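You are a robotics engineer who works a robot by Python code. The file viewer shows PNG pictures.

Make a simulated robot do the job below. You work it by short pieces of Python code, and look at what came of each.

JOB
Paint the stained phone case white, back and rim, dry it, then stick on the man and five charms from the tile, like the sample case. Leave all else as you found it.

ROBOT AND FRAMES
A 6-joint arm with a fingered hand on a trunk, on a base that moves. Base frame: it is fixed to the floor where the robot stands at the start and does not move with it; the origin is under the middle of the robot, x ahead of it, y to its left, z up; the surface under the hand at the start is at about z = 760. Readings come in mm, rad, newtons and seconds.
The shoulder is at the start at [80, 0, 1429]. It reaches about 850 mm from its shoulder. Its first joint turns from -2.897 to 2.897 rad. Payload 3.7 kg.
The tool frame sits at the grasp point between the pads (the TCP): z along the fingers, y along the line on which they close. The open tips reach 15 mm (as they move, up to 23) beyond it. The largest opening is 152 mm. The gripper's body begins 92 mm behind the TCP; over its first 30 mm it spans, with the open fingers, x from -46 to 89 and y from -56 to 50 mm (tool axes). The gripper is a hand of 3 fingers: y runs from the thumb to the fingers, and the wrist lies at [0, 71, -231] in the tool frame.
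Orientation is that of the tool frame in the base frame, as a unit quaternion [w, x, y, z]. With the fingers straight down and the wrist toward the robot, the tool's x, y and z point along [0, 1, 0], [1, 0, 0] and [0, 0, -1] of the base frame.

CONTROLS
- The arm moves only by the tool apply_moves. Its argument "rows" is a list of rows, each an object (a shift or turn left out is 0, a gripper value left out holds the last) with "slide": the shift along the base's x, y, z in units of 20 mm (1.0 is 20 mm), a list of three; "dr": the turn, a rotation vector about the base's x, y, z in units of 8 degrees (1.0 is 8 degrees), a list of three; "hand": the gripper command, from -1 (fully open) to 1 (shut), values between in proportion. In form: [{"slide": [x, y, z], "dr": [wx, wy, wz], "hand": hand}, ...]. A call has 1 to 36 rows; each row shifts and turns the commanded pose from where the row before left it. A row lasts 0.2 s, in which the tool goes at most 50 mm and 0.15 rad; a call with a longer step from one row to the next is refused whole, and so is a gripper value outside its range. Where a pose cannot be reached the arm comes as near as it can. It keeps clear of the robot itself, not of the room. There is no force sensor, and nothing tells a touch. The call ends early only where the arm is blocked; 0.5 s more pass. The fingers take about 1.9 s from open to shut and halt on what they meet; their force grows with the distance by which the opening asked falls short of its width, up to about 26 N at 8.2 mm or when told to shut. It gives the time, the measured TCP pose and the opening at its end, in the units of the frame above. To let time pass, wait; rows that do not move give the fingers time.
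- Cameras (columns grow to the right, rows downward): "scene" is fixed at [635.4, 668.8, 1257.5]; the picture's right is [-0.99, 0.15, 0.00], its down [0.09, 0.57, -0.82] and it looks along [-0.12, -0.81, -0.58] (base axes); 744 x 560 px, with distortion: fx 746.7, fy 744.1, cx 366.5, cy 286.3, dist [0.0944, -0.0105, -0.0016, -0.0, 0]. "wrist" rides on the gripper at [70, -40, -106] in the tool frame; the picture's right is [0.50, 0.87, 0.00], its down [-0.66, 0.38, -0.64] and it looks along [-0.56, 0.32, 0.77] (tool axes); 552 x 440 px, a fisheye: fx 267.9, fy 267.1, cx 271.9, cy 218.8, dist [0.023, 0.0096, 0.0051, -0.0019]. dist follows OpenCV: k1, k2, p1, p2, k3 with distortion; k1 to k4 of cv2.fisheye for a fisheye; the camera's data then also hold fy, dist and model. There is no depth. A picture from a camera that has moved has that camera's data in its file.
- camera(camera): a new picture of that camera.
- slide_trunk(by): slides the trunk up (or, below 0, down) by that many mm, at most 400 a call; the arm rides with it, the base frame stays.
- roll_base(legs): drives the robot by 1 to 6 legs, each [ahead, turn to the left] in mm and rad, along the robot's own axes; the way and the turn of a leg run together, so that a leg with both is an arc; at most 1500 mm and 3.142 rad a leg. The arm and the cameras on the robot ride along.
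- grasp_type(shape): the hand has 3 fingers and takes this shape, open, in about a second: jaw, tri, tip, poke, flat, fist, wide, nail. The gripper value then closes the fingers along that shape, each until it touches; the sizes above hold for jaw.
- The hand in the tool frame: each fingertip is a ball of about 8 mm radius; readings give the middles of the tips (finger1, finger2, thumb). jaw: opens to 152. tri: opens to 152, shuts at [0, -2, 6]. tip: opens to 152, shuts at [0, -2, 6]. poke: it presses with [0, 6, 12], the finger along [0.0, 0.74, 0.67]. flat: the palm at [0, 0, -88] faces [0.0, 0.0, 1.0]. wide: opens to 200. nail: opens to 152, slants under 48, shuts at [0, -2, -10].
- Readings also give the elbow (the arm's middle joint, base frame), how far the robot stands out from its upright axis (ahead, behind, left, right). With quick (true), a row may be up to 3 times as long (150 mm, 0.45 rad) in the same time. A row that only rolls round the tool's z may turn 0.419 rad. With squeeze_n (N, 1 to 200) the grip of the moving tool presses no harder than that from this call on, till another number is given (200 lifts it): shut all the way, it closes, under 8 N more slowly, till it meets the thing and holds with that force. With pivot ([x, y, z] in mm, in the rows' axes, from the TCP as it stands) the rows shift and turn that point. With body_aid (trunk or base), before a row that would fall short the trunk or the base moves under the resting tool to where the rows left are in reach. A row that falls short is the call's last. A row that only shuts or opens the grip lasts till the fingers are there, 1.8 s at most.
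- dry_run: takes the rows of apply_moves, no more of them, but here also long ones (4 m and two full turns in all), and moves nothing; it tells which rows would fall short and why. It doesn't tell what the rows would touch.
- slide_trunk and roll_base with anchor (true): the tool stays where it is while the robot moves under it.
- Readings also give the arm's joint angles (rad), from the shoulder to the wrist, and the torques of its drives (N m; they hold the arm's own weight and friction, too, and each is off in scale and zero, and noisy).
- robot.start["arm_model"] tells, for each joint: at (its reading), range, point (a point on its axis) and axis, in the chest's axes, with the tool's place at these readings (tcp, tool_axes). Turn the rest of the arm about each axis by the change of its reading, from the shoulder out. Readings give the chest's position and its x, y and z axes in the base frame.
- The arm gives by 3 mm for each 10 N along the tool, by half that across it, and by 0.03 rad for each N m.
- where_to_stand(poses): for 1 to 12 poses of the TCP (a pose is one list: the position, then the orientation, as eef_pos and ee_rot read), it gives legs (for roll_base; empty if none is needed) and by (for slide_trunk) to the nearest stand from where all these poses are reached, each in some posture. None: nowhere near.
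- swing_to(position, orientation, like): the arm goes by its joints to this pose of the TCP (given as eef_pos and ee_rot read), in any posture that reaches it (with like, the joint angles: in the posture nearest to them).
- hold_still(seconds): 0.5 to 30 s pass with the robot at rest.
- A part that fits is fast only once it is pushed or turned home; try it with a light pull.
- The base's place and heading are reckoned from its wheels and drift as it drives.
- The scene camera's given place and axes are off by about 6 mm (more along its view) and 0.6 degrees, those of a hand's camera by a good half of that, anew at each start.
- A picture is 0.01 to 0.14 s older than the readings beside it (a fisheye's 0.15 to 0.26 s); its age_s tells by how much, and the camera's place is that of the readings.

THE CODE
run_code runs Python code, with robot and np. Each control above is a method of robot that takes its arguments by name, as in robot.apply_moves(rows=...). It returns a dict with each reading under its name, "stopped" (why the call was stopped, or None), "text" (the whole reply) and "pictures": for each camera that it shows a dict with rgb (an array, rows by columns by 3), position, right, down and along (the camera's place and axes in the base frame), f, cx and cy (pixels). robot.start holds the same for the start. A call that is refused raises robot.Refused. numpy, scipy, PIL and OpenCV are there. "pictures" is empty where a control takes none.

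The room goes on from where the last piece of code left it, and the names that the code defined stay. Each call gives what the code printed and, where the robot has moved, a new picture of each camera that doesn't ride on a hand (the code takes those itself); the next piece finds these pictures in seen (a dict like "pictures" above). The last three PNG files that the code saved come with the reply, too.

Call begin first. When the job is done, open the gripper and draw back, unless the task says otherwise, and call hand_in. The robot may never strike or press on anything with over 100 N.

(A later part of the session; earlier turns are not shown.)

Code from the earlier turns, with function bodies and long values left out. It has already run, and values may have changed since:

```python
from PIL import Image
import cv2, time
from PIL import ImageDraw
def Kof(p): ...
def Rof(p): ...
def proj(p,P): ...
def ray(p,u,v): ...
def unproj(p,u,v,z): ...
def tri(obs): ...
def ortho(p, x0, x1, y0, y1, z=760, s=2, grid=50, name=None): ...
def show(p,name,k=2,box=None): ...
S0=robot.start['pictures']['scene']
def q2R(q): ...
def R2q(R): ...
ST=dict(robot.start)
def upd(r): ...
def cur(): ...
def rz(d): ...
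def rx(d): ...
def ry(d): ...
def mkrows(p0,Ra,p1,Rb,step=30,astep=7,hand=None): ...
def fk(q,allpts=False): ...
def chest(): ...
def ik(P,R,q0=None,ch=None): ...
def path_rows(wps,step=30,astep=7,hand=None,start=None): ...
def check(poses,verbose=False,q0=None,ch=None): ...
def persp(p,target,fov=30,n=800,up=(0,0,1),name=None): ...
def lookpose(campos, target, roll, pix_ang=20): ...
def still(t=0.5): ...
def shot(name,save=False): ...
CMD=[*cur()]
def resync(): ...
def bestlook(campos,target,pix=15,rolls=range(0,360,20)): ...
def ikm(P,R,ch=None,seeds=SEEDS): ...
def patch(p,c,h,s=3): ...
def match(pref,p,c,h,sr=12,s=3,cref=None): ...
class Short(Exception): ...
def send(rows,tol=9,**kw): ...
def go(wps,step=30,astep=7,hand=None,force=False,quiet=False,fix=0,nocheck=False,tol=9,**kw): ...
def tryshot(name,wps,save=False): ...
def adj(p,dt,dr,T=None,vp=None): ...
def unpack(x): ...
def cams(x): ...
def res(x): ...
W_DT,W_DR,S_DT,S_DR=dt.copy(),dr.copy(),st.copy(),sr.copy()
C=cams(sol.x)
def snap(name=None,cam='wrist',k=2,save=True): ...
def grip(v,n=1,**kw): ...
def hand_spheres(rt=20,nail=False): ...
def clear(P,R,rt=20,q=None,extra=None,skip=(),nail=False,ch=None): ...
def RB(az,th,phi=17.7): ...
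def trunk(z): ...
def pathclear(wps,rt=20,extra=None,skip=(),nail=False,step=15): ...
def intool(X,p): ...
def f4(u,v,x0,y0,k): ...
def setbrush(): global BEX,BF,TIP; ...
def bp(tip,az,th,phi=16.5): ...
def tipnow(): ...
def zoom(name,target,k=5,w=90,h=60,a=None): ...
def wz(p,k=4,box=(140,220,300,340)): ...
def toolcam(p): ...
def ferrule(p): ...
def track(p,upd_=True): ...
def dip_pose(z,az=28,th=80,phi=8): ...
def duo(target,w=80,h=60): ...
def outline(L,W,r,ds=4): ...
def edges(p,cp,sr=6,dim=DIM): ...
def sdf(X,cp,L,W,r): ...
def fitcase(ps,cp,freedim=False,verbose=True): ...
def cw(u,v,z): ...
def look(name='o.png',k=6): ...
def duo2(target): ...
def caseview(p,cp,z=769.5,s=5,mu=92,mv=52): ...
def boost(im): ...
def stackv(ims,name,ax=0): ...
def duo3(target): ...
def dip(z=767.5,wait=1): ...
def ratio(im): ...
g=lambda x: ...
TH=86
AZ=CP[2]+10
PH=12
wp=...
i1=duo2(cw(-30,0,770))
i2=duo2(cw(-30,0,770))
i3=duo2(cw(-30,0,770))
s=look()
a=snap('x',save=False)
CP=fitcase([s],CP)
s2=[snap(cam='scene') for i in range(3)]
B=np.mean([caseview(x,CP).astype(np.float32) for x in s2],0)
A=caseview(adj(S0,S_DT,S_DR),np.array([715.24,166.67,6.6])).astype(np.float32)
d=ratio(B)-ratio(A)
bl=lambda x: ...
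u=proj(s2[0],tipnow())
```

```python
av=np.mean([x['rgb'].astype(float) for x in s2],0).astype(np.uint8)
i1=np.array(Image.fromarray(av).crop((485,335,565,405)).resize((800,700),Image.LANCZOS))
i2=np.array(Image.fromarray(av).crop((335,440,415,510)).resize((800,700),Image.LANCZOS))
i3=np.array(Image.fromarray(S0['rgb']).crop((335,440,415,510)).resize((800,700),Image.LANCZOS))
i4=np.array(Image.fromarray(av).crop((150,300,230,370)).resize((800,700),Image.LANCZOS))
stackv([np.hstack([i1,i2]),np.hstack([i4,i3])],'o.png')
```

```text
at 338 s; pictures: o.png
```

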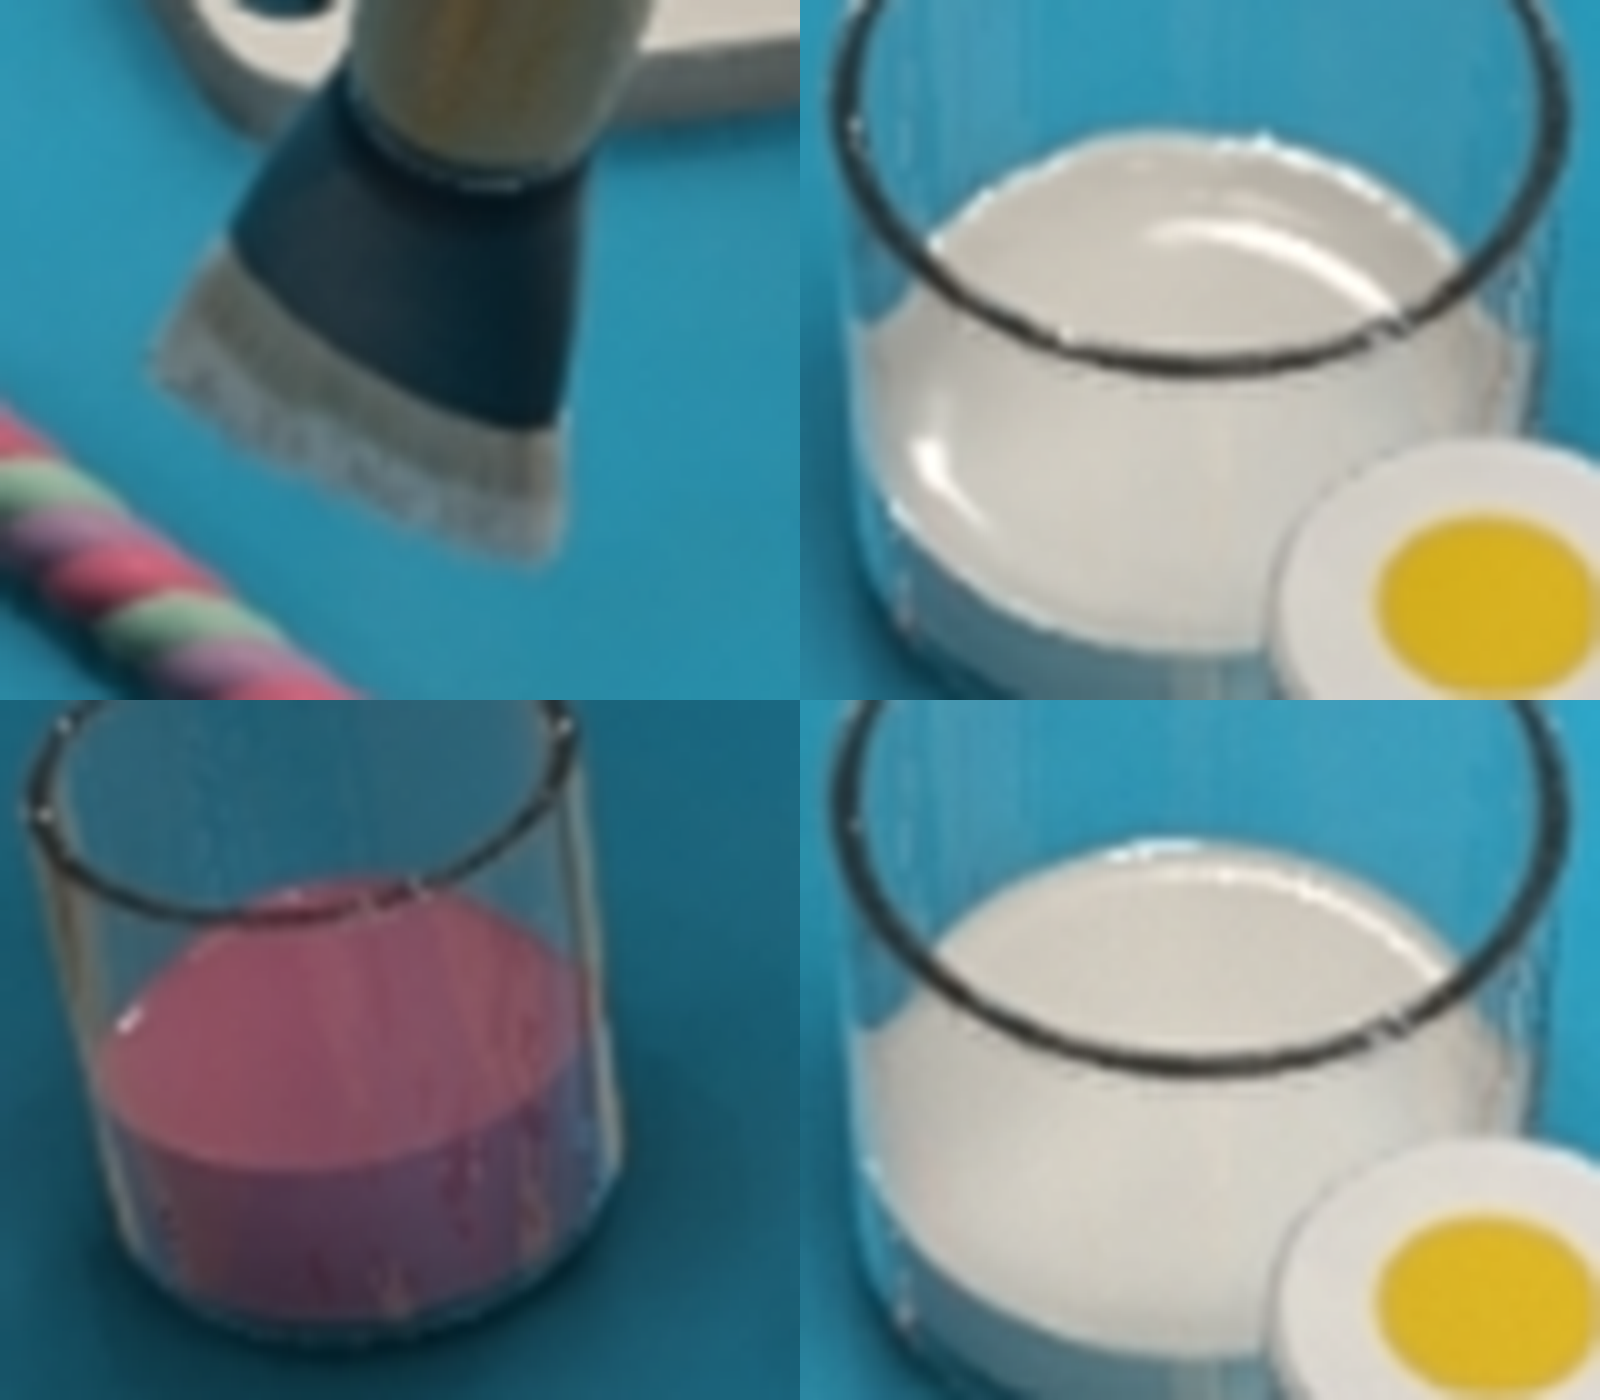

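```python
a=shot('x');track(a)
go([bp((562,264,900),28,80,8),dip_pose(830)],step=25,fix=1)
go([dip_pose(790),(*dip_pose(768),6)],step=12);print(tipnow(),ST['joint torques'])
ims=[]
def gz():
    still(0.5);s=snap(cam='scene');a=snap('x',save=False)
    return np.vstack([np.array(Image.fromarray(s['rgb']).crop((335,425,415,515)).resize((400,450),Image.LANCZOS)),wz(a,4,(150,250,250,350))])
ims.append(gz())
for z in [766,764.5]:
    go([dip_pose(z)],step=2,quiet=True);print(z,tipnow(),ST['joint torques']);ims.append(gz());print(ferrule(C['x']))
stackv(ims,'o.png',1)
```

```text
ferrule [202.17 289.16] 572 tip moved in hand [-0.07  1.84  0.58]
slant 15.579193600389008
t 341.1 at [583.2 287.6 935.2] err [-0.55 -1.13 -0.86] aerr [-0.11  0.41  0.34] gap 12.7 q [-0.45 -0.27  0.    1.97  1.18 -1.04  0.37]
t 343.2 at [580.4 280.2 875.4] err [-0.6  -2.06  1.34] aerr [-0.07  0.33  0.32] gap 12.7 q [-0.43 -0.26  0.    1.73  1.32 -0.99  0.1 ]
[559.45 258.24 769.49] [0.21, 2.75, 0.49, 5.39, 0.76, 0.16, -0.12]
766 [559.25 258.24 767.79] [0.95, 2.46, 0.61, 5.29, 0.9, 0.09, -0.12]
(array([202.14, 289.83]), np.int32(579))
764.5 [559.35 257.34 767.19] [0.69, 2.36, 0.5, 4.44, 0.57, 0.17, 0.11]
(array([202.41, 290.66]), np.int32(585))
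at 346 s; pictures: scene, o.png
```

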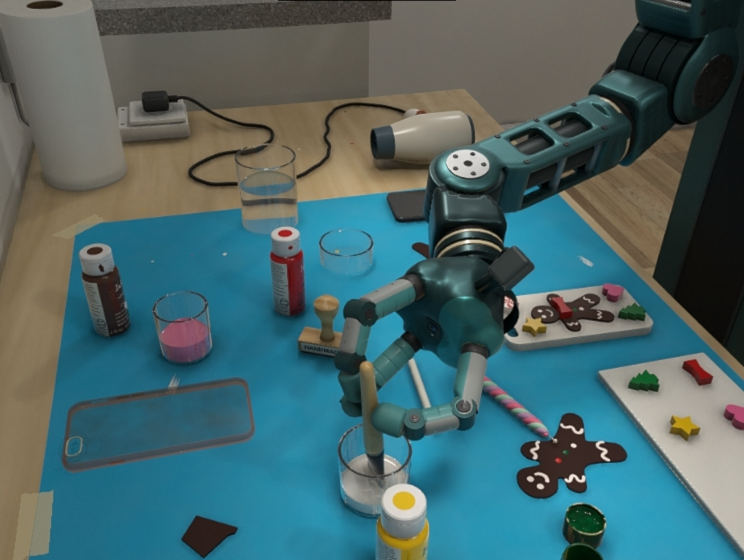

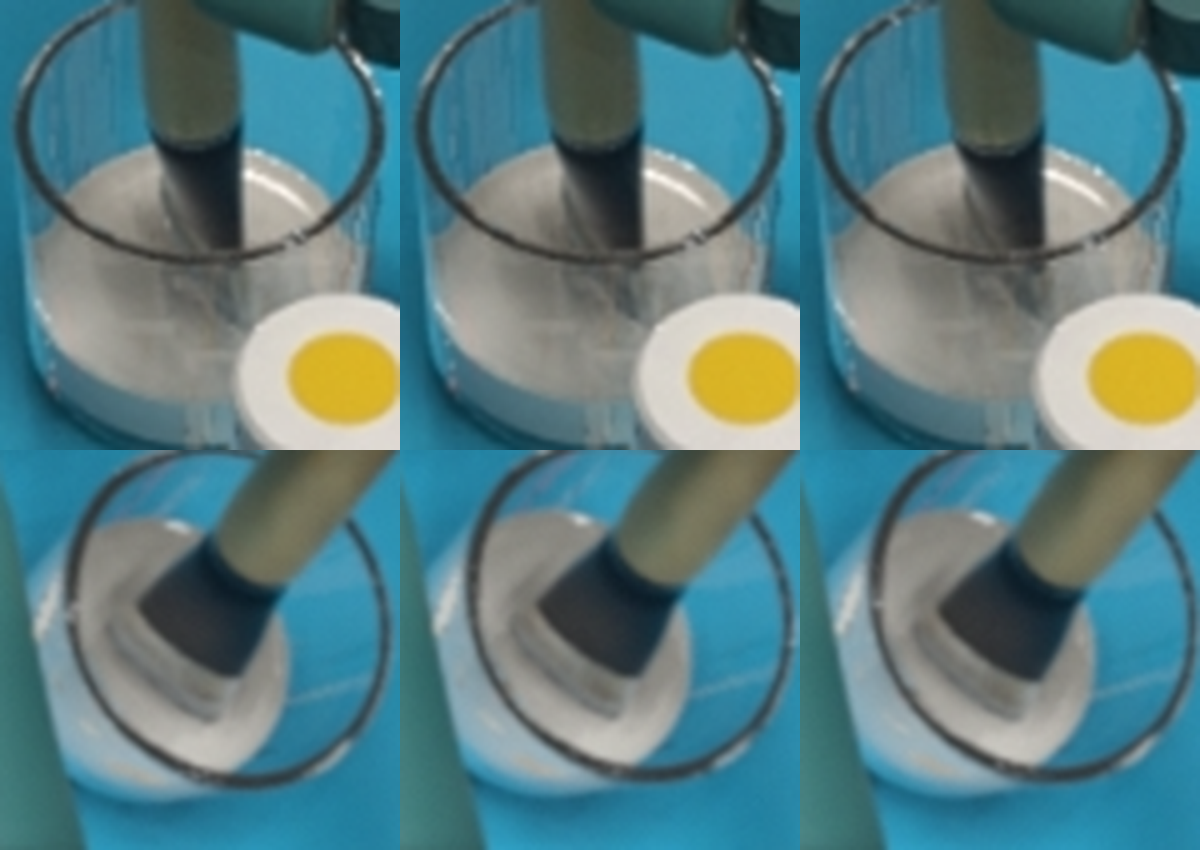

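```python
P0,Rd=dip_pose(766.8);P0=P0+[1.5,2,0]
ex=np.array([np.cos(np.radians(28)),np.sin(np.radians(28)),0])
go([(P0,Rd)],step=2)
go([(P0+7*ex,Rd),(P0-6*ex,Rd)]*3+[(P0,Rd)],step=4);print(tipnow())
ims=[gz()]
go([dip_pose(778)],step=4);ims.append(gz())
go([dip_pose(800)],step=8);ims.append(gz())
go([dip_pose(830)],step=15);ims.append(gz())
stackv(ims,'o.png',1)
```

```text
t 346.9 at [583.1 281.4 873. ] err [ 0.65 -2.73  0.14] aerr [-0.21  0.44  0.24] gap 12.7 q [-0.43 -0.25  0.    1.72  1.33 -0.99  0.1 ]
t 352.2 at [583.2 283.  874.7] err [ 0.75 -1.13  1.84] aerr [-0.07  0.33  0.32] gap 12.8 q [-0.43 -0.25  0.    1.72  1.32 -0.98  0.1 ]
[562.25 261.04 768.79]
t 353.8 at [580.5 281.1 884.7] err [-0.94 -2.2   0.64] aerr [-0.21  0.44  0.24] gap 12.8 q [-0.43 -0.26  0.    1.77  1.3  -0.99  0.14]
t 355.5 at [580.8 282.8 907.9] err [-1.62 -2.8   1.84] aerr [-0.18  0.39  0.42] gap 12.9 q [-0.44 -0.27  0.    1.86  1.25 -1.02  0.24]
t 357.1 at [581.8 286.2 937.2] err [-1.95 -2.53  1.14] aerr [-0.18  0.39  0.42] gap 13.0 q [-0.45 -0.27  0.    1.98  1.18 -1.04  0.37]
at 358 s; pictures: scene, o.png
```

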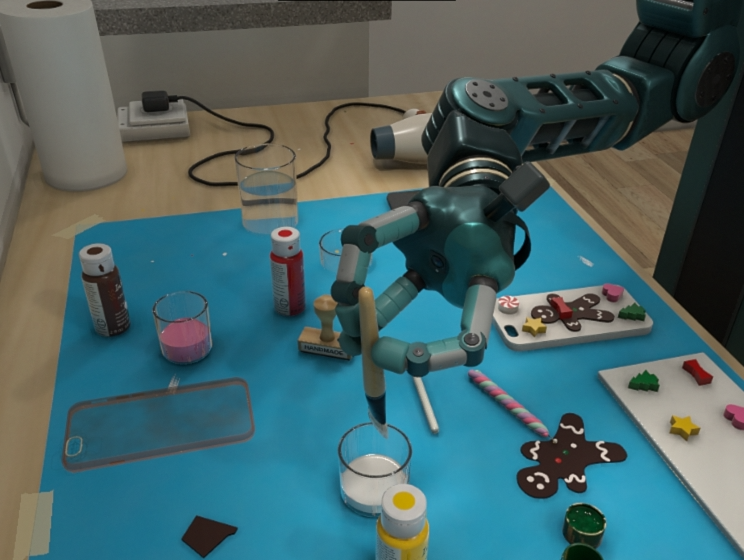

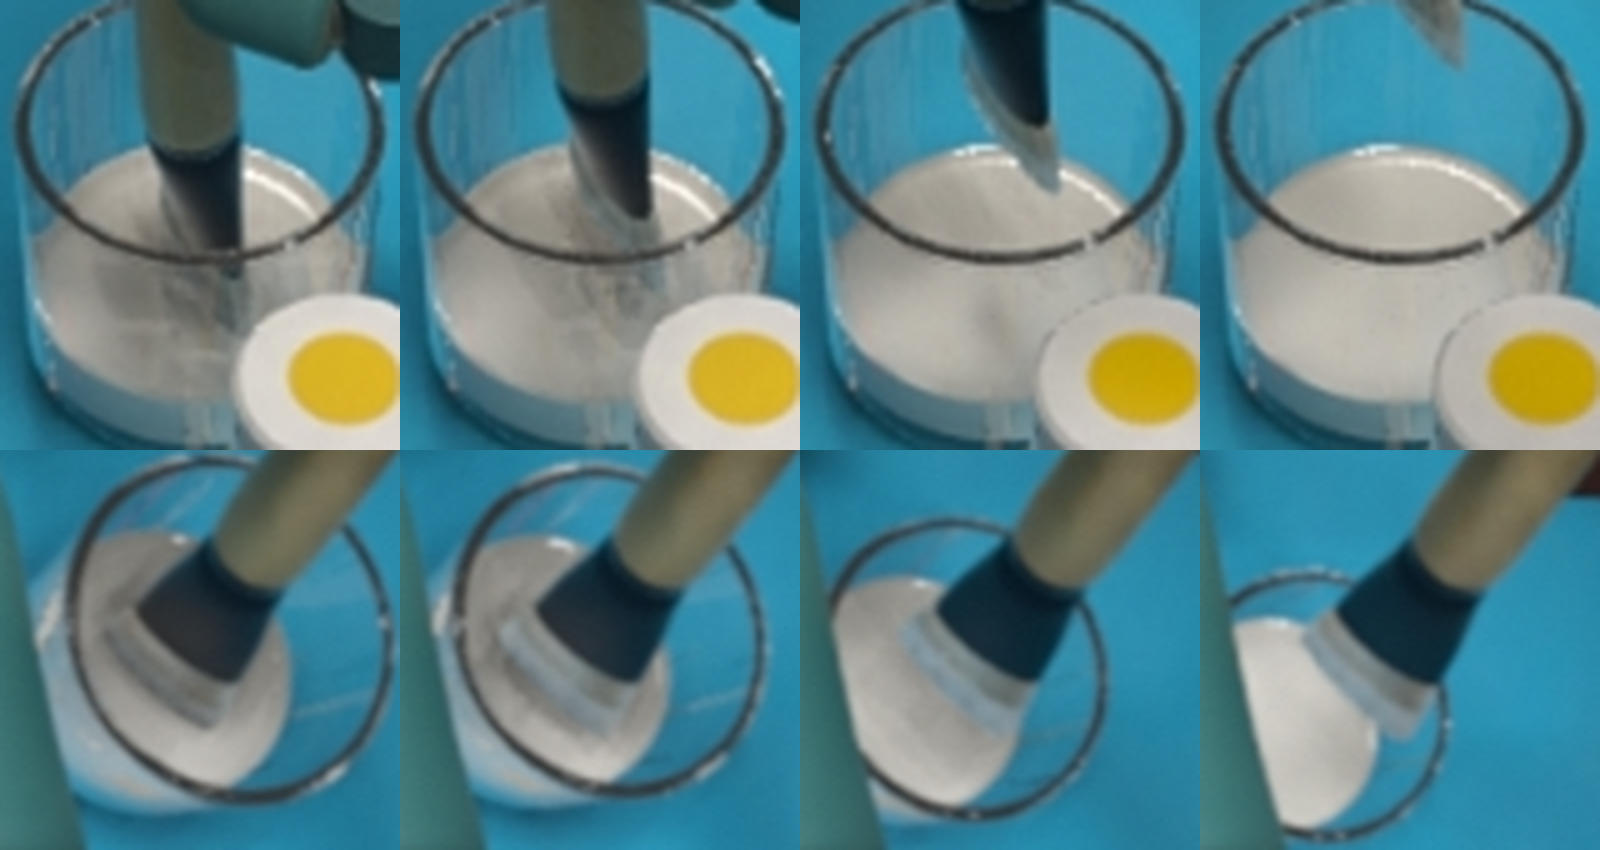

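```python
TH=45;AZ=CP[2];PH=13
go([bp(cw(-65,0,830),AZ,TH,PH),bp(cw(-65,0,776),AZ,TH,PH)],step=25,fix=1);a=shot('x');track(a);f0=ferrule(a)[0]
for z in [773,772,771,770,769,768]:
    go([bp(cw(-65,0,z),AZ,TH,PH)],step=3,quiet=True);a=shot('x');f=ferrule(a)[0];print(z,tipnow(),f-f0)
    if f[1]-f0[1]>0.7: break
go([bp(cw(15,0,z),AZ,TH,PH)],step=20);a=shot('x');print(ferrule(a)[0]-f0)
go([bp(cw(15,0,790),AZ,TH,PH),bp(cw(-100,40,830),CP[2]+10,75)],step=20)
s=look();CP=fitcase([s],CP)
```

```text
t 361.2 at [753.9 182.8 847.2] err [-0.26 -0.11  1.41] aerr [ 0.07 -0.29 -0.29] gap 12.9 q [-0.17  0.22  0.    1.51  0.85 -1.33  0.99]
ferrule [201.78 288.15] 570 tip moved in hand [ 0.05 -0.6   0.94]
slant 15.579193600388956
773 [673.43 157.66 774.45] [-0.01 -0.03]
772 [672.93 157.86 772.55] [-0.04 -0.03]
771 [671.63 157.46 771.55] [-0.15 -0.05]
770 [672.73 157.76 770.15] [-0.01 -0.06]
769 [672.73 157.76 770.25] [-0.12 -0.16]
768 [671.35 157.75 768.57] [-0.41  1.62]
t 369.3 at [834.2 191.  838.3] err [0.39 0.78 0.53] aerr [ 0.23 -0.04 -0.57] gap 12.8 q [-0.16  0.5   0.    1.05  0.89 -1.22  0.84]
[-0.7   2.09]
t 372.7 at [661.  228.  930.7] err [-2.32  0.68  0.06] aerr [ 0.29 -0.18 -0.21] gap 12.7 q [-0.3  -0.15  0.    1.98  0.92 -1.12  0.58]
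case [736.57 161.99   5.49] n 102 med 0.28
at 373 s; pictures: scene, o.png
```

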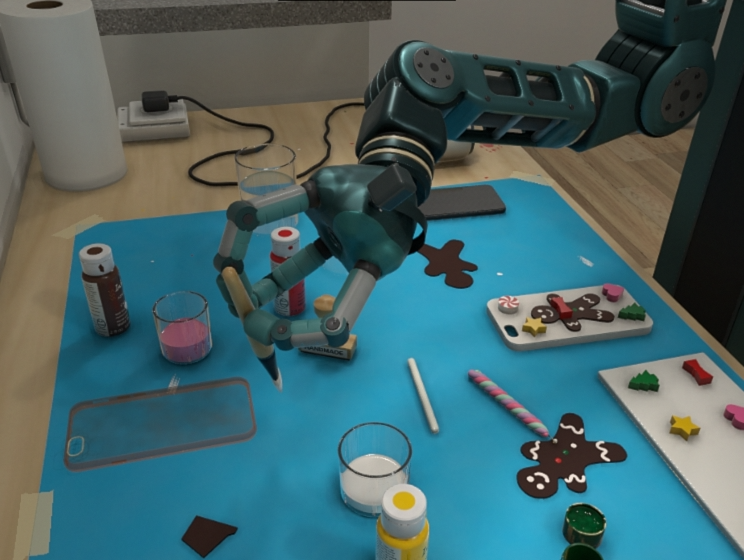

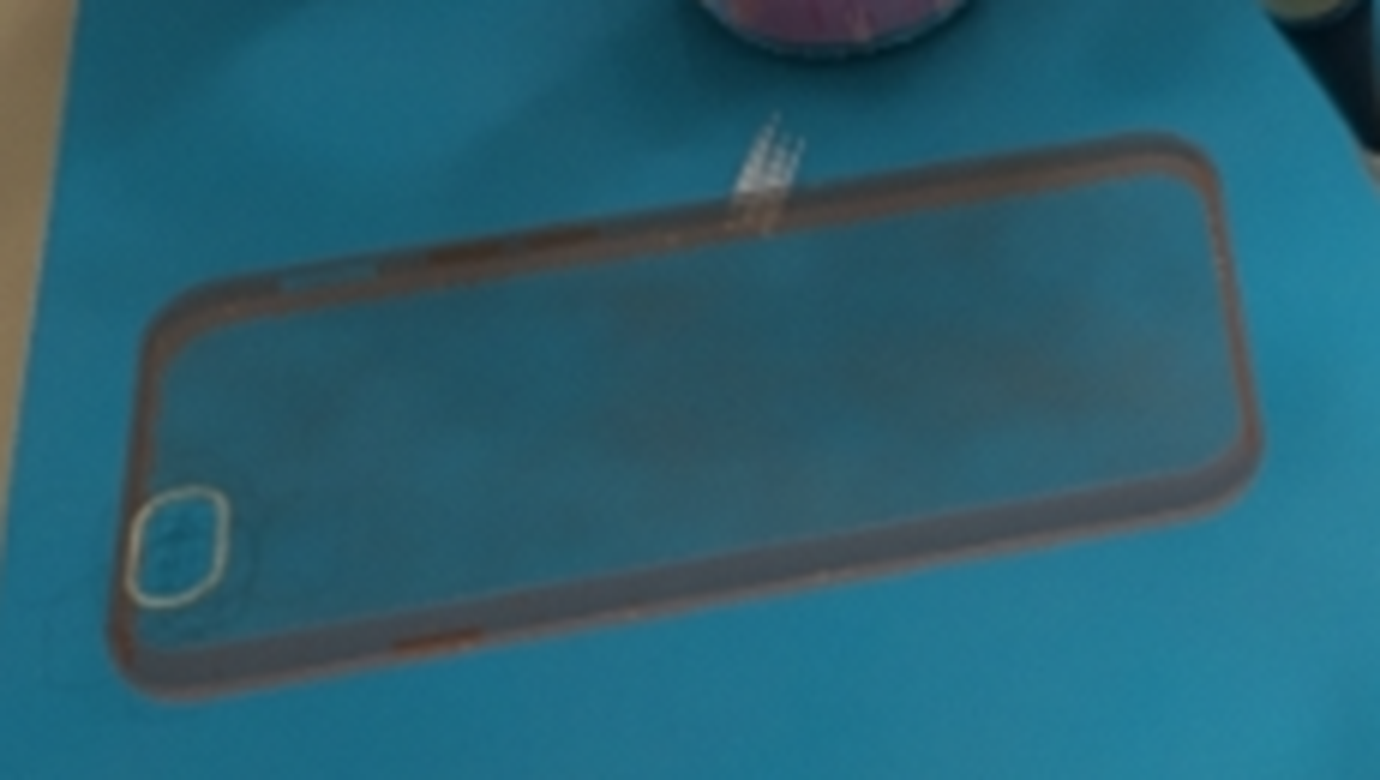

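```python
TH=68;AZ=CP[2];PH=13
wp=[bp(cw(40,0,810),AZ,TH,PH),bp(cw(88,0,785),AZ,TH,PH),bp(cw(88,0,764.5),AZ,TH,PH),bp(cw(60,0,764.5),AZ,TH,PH)]
print(pathclear(wp,12,BEX,nail=True))
go(wp[:2],step=20,fix=1);go([wp[2]],step=5);print(tipnow());i1=duo2(cw(79,0,765))
go([wp[3]],step=3);print(tipnow());i2=duo2(cw(60,0,765));print(ferrule(C['x'])[0]-f0)
go([bp(cw(58,12,764.5),AZ,TH,PH),bp(cw(56,-12,764.5),AZ,TH,PH)],step=4);i3=duo2(cw(60,0,765))
go([bp(cw(66,-12,765),AZ,TH,PH),bp(cw(66,-12,795),AZ,TH,PH)],step=8);a=shot('x',True)
stackv([i1,i2,i3],'o2.png')
go([bp(cw(-100,40,830),CP[2]+10,75)],step=20)
s=look();CP=fitcase([s],CP+[-22,-2,0])
```

```text
((np.float64(40.6), 'wall', 10, array([871., 194., 882.])), np.float64(0.0), array([-0.16,  0.35,  0.  ,  1.14,  1.06, -0.97,  0.41]))
t 376.5 at [870.5 192.9 881.7] err [-0.83 -1.17  0.01] aerr [ 0.13 -0.17 -0.31] gap 12.6 q [-0.15  0.43  0.    1.09  1.05 -0.98  0.44]
t 378.0 at [868.7 194.1 860.7] err [-2.63  0.03 -0.49] aerr [ 0.13 -0.17 -0.31] gap 12.6 q [-0.16  0.45  0.    0.98  1.11 -0.94  0.34]
[821.69 170.92 763.82]
t 380.9 at [843.1 189.8 860.8] err [-0.36 -1.59 -0.39] aerr [ 0.13 -0.17 -0.31] gap 11.9 q [-0.16  0.34  0.    1.16  1.06 -0.97  0.42]
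[796.09 166.62 763.92]
[ 0.11 -2.59]
t 383.8 at [838.6 178.2 861.5] err [-2.02 -0.86  0.31] aerr [ 0.13 -0.17 -0.31] gap 11.8 q [-0.13  0.32  0.    1.19  1.06 -1.    0.41]
t 385.9 at [848.4 178.9 893.5] err [-2.18 -1.12  1.81] aerr [ 0.13 -0.17 -0.31] gap 11.9 q [-0.13  0.34  0.    1.28  1.01 -1.06  0.52]
t 389.0 at [660.7 225.8 931.3] err [-1.04 -0.92  0.66] aerr [ 0.06 -0.31  0.12] gap 12.0 q [-0.29 -0.16  0.    1.99  0.93 -1.14  0.58]
case [711.19 160.42   4.12] n 96 med 0.26
at 389 s; pictures: scene, x.png, o2.png, o.png
```

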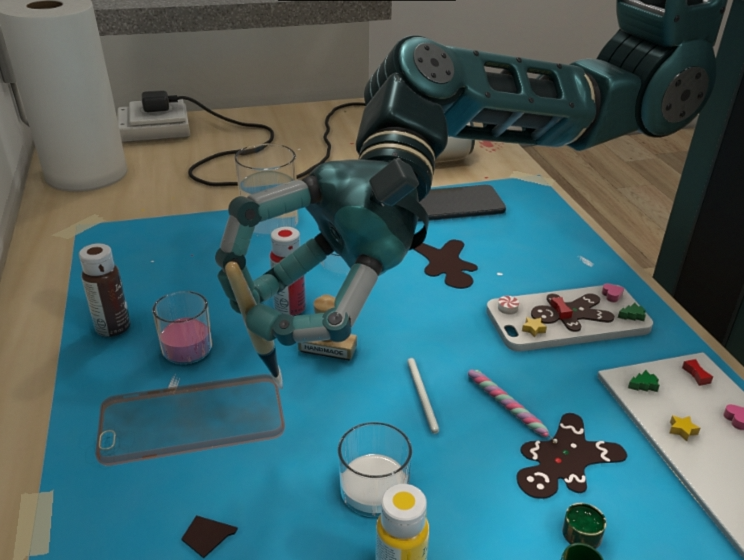

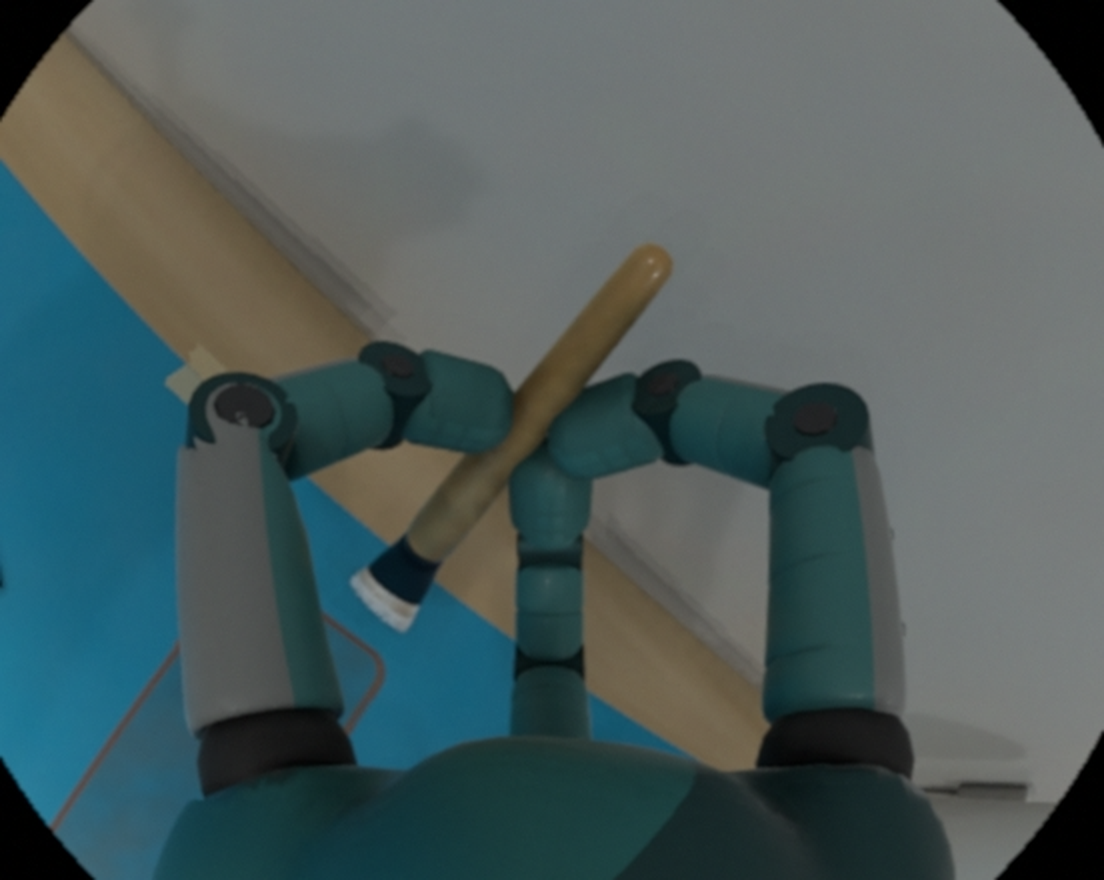

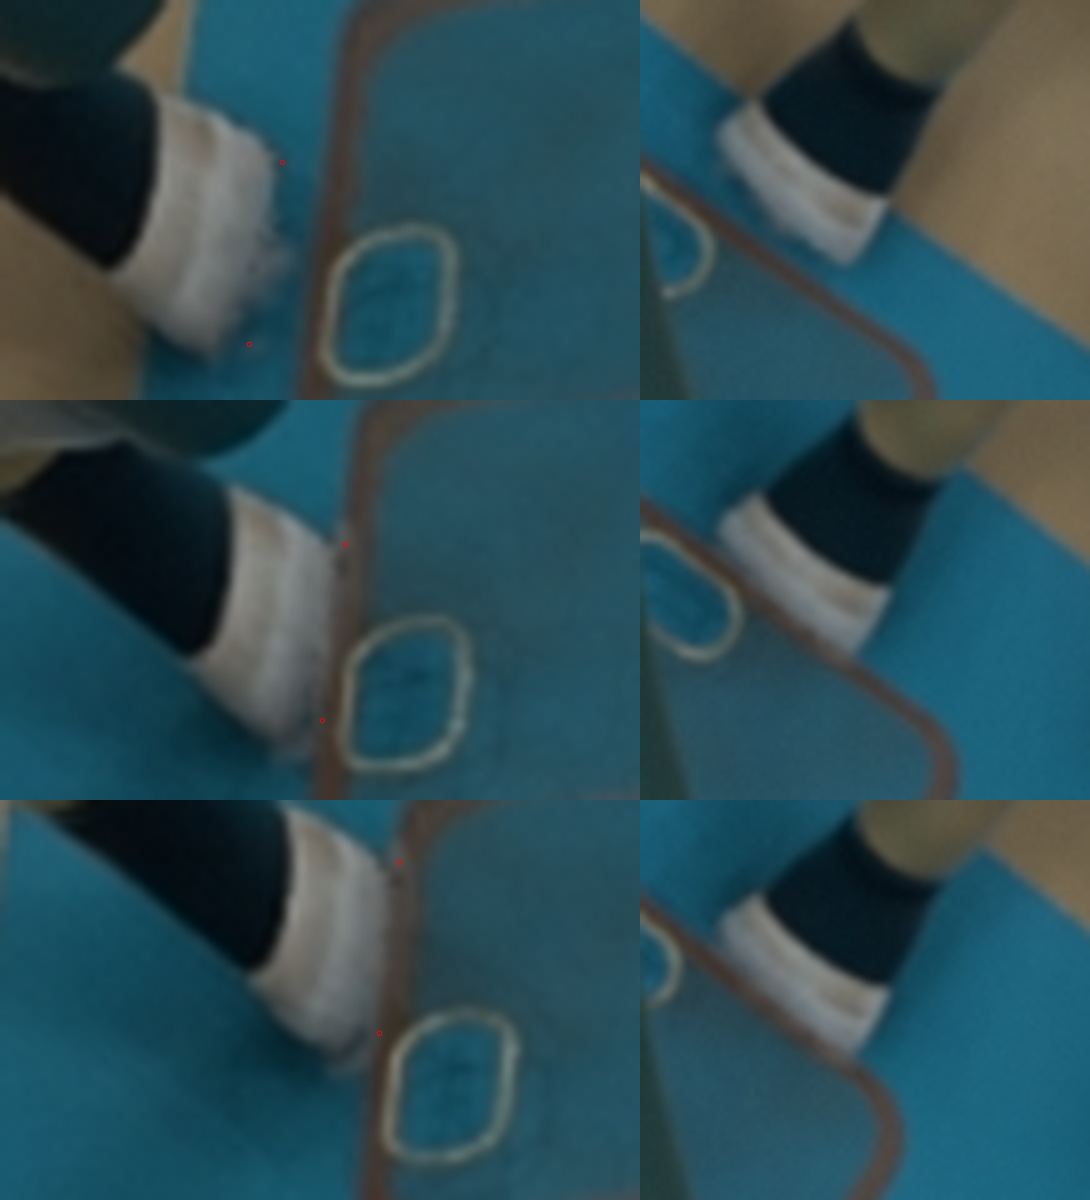

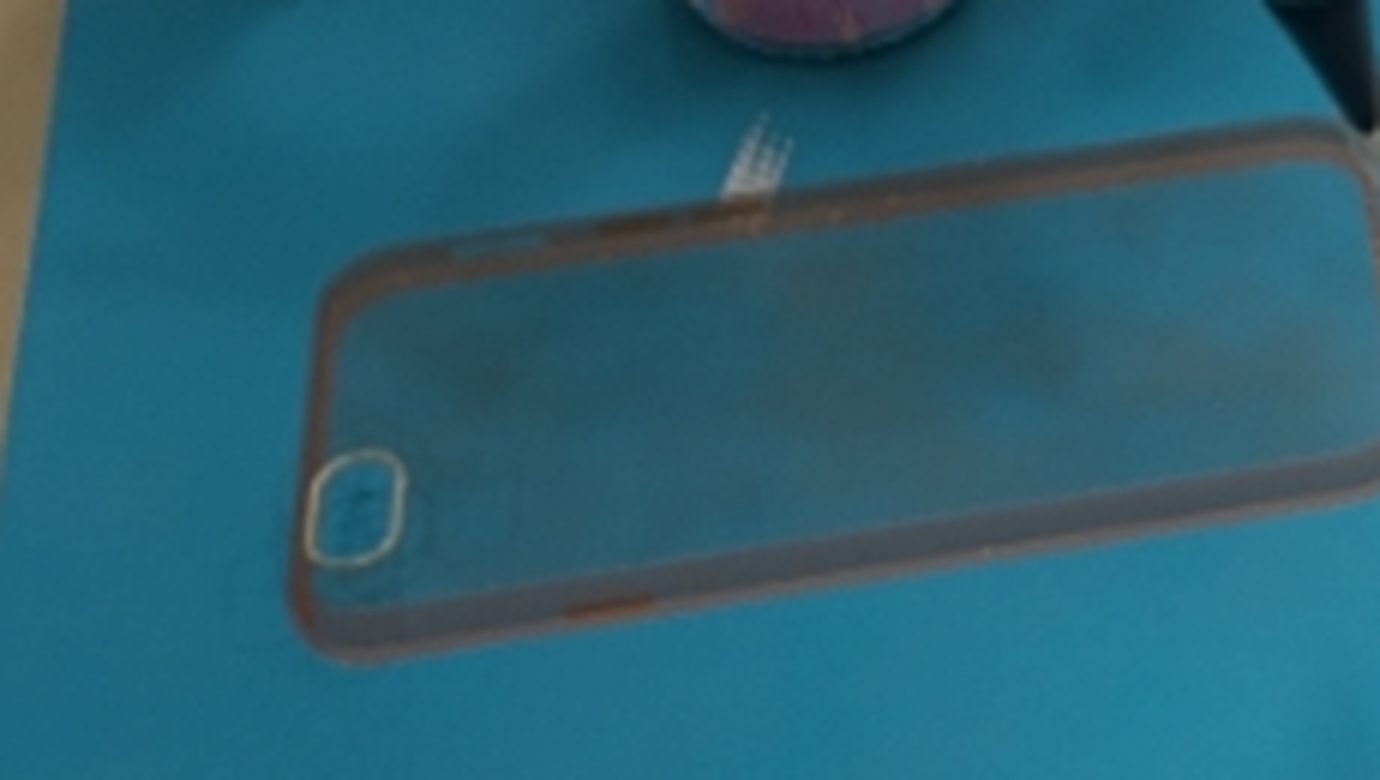

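```python
TH=45;AZ=CP[2];PH=13
def touch(u,v,az,th,ph,z0=773,thr=0.8,zmin=765):
    go([bp(cw(u,v,z0+4),az,th,ph)],step=20,fix=1,quiet=True);a=shot('x');track(a);f0=ferrule(a)[0]
    z=z0
    while z>=zmin:
        go([bp(cw(u,v,z),az,th,ph)],step=3,quiet=True);a=shot('x');f=ferrule(a)[0]
        if f[1]-f0[1]>thr: break
        z-=0.8
    print('touch at cmd',z,tipnow(),f-f0);return z,f0
go([bp(cw(-60,0,830),AZ,TH,PH)],step=25)
z,f0=touch(-60,0,AZ,TH,PH)
i0=duo2(cw(-60,0,770))
for k in range(10):
    go([(*bp(cw(30,0,z-0.3),AZ,TH,PH),12),bp(cw(32,0,z+6),AZ,TH,PH),(*bp(cw(-60,0,z+6),AZ,TH,PH),35),(*bp(cw(-60,0,z-0.3),AZ,TH,PH),3)],quiet=True)
    if k%3==0:
        still();print(k,ferrule(snap())[0]-f0,fitcase([snap(cam='scene')],CP,verbose=False))
i1=duo2(cw(-60,0,770));stackv([i0,i1],'o2.png')
go([bp(cw(-60,0,790),AZ,TH,PH),bp(cw(-100,40,830),CP[2]+10,75)],step=20)
s=look();CP=fitcase([s],CP)
```

```text
t 390.9 at [730.8 179.4 899.9] err [-2.04 -1.67  0.13] aerr [-0.12  0.14  0.07] gap 12.0 q [-0.18  0.18  0.    1.78  0.81 -1.48  1.18]
ferrule [201.52 285.41] 543 tip moved in hand [ 0.17 -0.83  2.88]
slant 15.579193600388976
touch at cmd 768.2000000000003 [651.7  155.51 768.54] [-0.48  1.56]
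0 [-0.13  0.63] [710.4  159.6    4.58]
3 [0.01 0.87] [709.27 159.29   4.7 ]
6 [0.21 0.76] [708.26 158.92   4.88]
9 [0.41 1.02] [707.91 158.82   4.89]
t 438.2 at [635.7 226.3 930.1] err [-2.19 -0.54 -0.41] aerr [ 0.14 -0.08 -0.11] gap 12.2 q [-0.36 -0.22  0.    2.06  0.85 -1.1   0.67]
case [707.81 158.99   4.78] n 102 med 0.28
at 439 s; pictures: scene, o2.png, o.png
```

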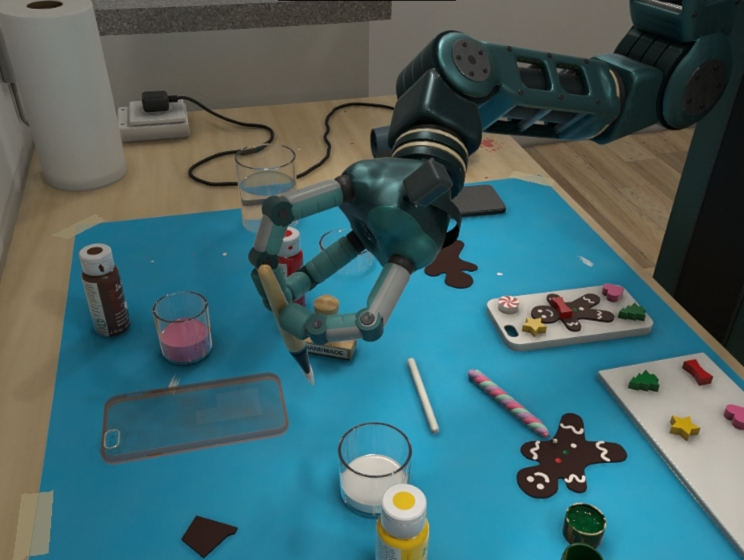

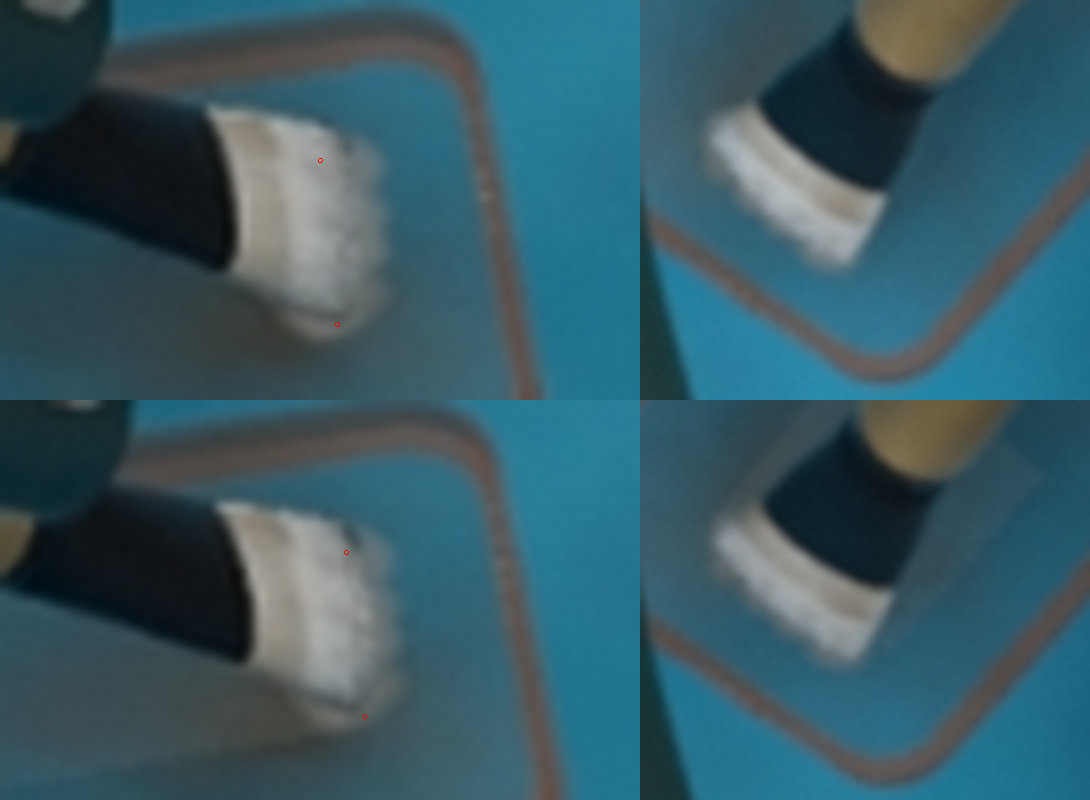

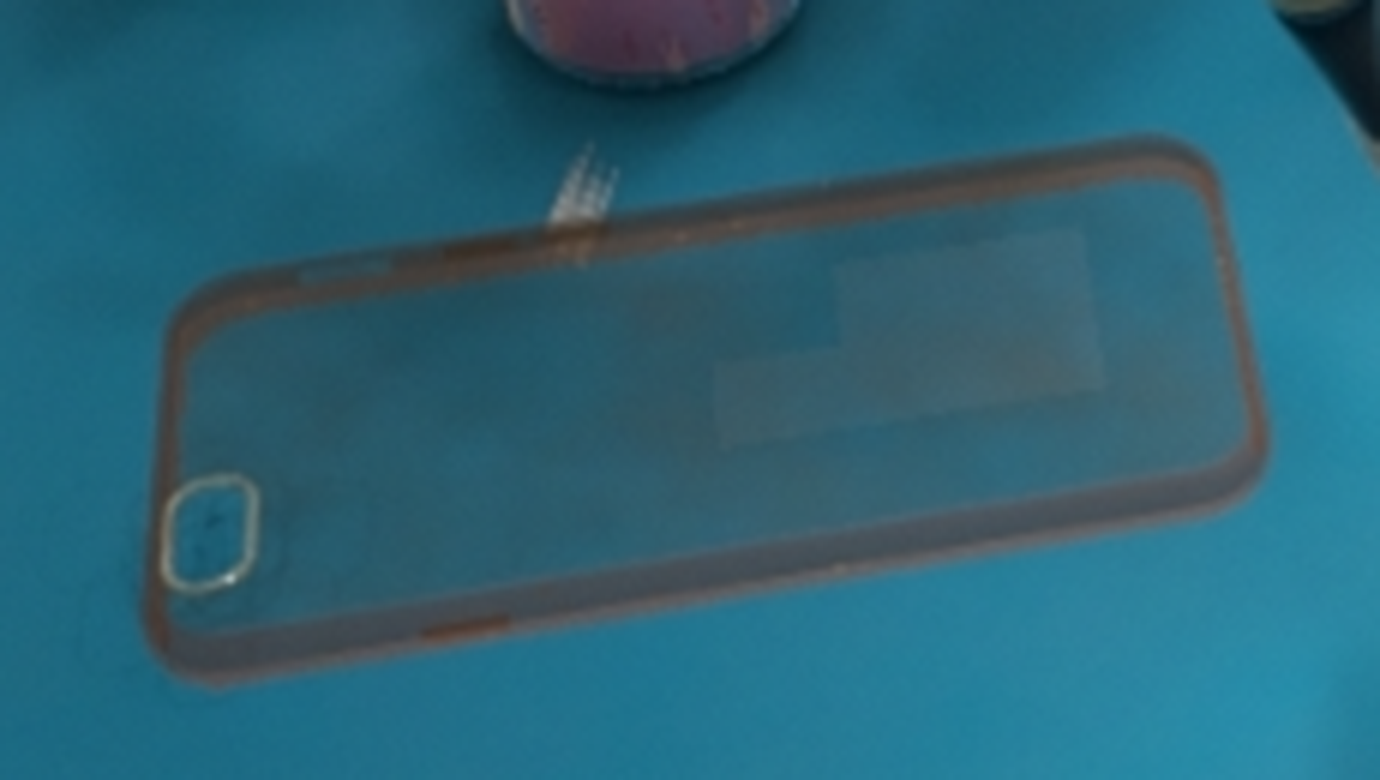

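```python
def cmap(n=3,name='o.png',gain=True,s_=5):
    ss=[snap(cam='scene') for i in range(n)]
    global CP
    CP=fitcase([ss[0]],CP)
    B=np.mean([caseview(x,CP,s=s_).astype(np.float32) for x in ss],0)
    ims=[B.astype(np.uint8),g((cv2.GaussianBlur(B,(0,0),2)[...,0]-30)*5)]
    out=[]
    for im in ims:
        I=Image.fromarray(im);D=ImageDraw.Draw(I)
        for u in range(-80,81,20): D.text((2,(92-u)*s_-5),str(u),fill=(255,255,0));D.line([(22,(92-u)*s_),(32,(92-u)*s_)],fill=(255,255,0))
        for v in range(-40,41,20): D.text(((52-v)*s_-5,2),str(v),fill=(255,255,0));D.line([((52-v)*s_,14),((52-v)*s_,24)],fill=(255,255,0))
        out.append(np.array(I))
    if name: stackv(out,name,1)
    return B
B1=cmap(4)
```

```text
case [707.81 158.95   4.79] n 102 med 0.26
at 439 s; pictures: o.png
```

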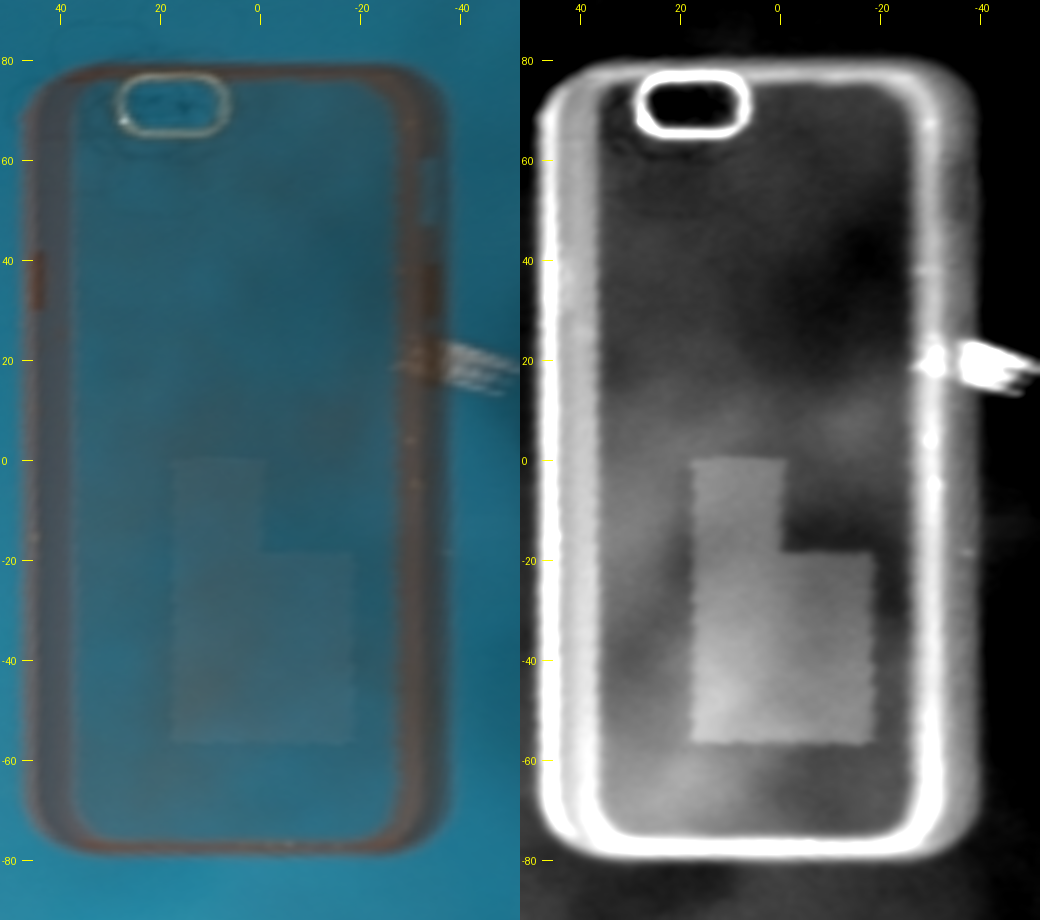

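```python
def dip(z=768,wait=1):
    t=tipnow()
    if t[2]<825: go([(CMD[0]+[0,0,828-t[2]],None)],step=20,quiet=True)
    go([dip_pose(830)],step=25,quiet=True)
    go([dip_pose(790),(*dip_pose(z),6)],step=12,quiet=True);print('dip',tipnow());still(wait)
    go([dip_pose(800),(*dip_pose(830),15)],step=8,quiet=True)
dip(767,2)
TH=80;AZ=CP[2]+10;PH=12
go([bp(cw(47.5,-18,830),AZ,TH,PH),bp(cw(47.5,-18,778),AZ,TH,PH)],step=25,fix=1)
go([bp(cw(47.5,-18,767),AZ,TH,PH)],step=3);print(tipnow(),ST['joint torques']);still(10);i1=duo2(cw(47.5,-18,770))
go([bp(cw(47.5,-18,780),AZ,TH,PH),bp(cw(28.5,18,780),AZ,TH,PH)],step=10)
go([bp(cw(28.5,18,767),AZ,TH,PH)],step=3);print(tipnow(),ST['joint torques'])
go([bp(cw(28.5,18,767),AZ+25,TH,PH),bp(cw(28.5,18,767),AZ-5,TH,PH)]*5+[bp(cw(28.5,18,767),AZ,TH,PH)],astep=6);i2=duo2(cw(28.5,18,770))
stackv([i1,i2],'o2.png')
go([bp(cw(28.5,18,790),AZ,TH,PH),bp(cw(-100,40,830),CP[2]+10,75)],step=20)
still();B2=cmap()
```

```text
dip [558.33 259.48 767.52]
t 449.7 at [780.5 169.2 883.1] err [1.1  0.51 0.13] aerr [ 0.05 -0.05 -0.01] gap 12.2 q [-0.04  0.14  0.    1.39  1.2  -1.16  0.13]
t 450.8 at [782.1 167.9 873.6] err [ 2.7  -0.79  1.63] aerr [ 0.05 -0.3   0.09] gap 12.3 q [-0.04  0.16  0.    1.33  1.23 -1.15  0.08]
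[759.94 144.26 768.49] [0.63, 7.51, 0.57, 3.78, 0.37, 0.28, 0.21]
t 463.1 at [760.6 203.5 885.6] err [3.14 0.53 0.63] aerr [-0.14  0.06 -0.01] gap 12.3 q [-0.14  0.09  0.    1.47  1.18 -1.07  0.2 ]
t 464.4 at [759.4 203.2 872.4] err [1.94 0.23 0.43] aerr [-0.1  -0.09  0.01] gap 12.3 q [-0.14  0.1   0.    1.41  1.21 -1.05  0.14]
[736.81 179.31 767.43] [0.13, 6.98, 0.54, 3.93, 0.47, 0.27, 0.13]
t 477.3 at [760.5 202.3 870.7] err [ 3.04 -0.67 -1.27] aerr [-0.07 -0.14  0.19] gap 11.6 q [-0.14  0.1   0.    1.41  1.2  -1.05  0.13]
t 480.0 at [637.2 224.9 929.4] err [ 3.45  0.38 -1.11] aerr [-0.05 -0.03  0.26] gap 11.5 q [-0.34 -0.22  0.    2.06  0.87 -1.13  0.65]
case [704.   157.46   5.27] n 102 med 0.3
at 480 s; pictures: scene, o2.png, o.png
```

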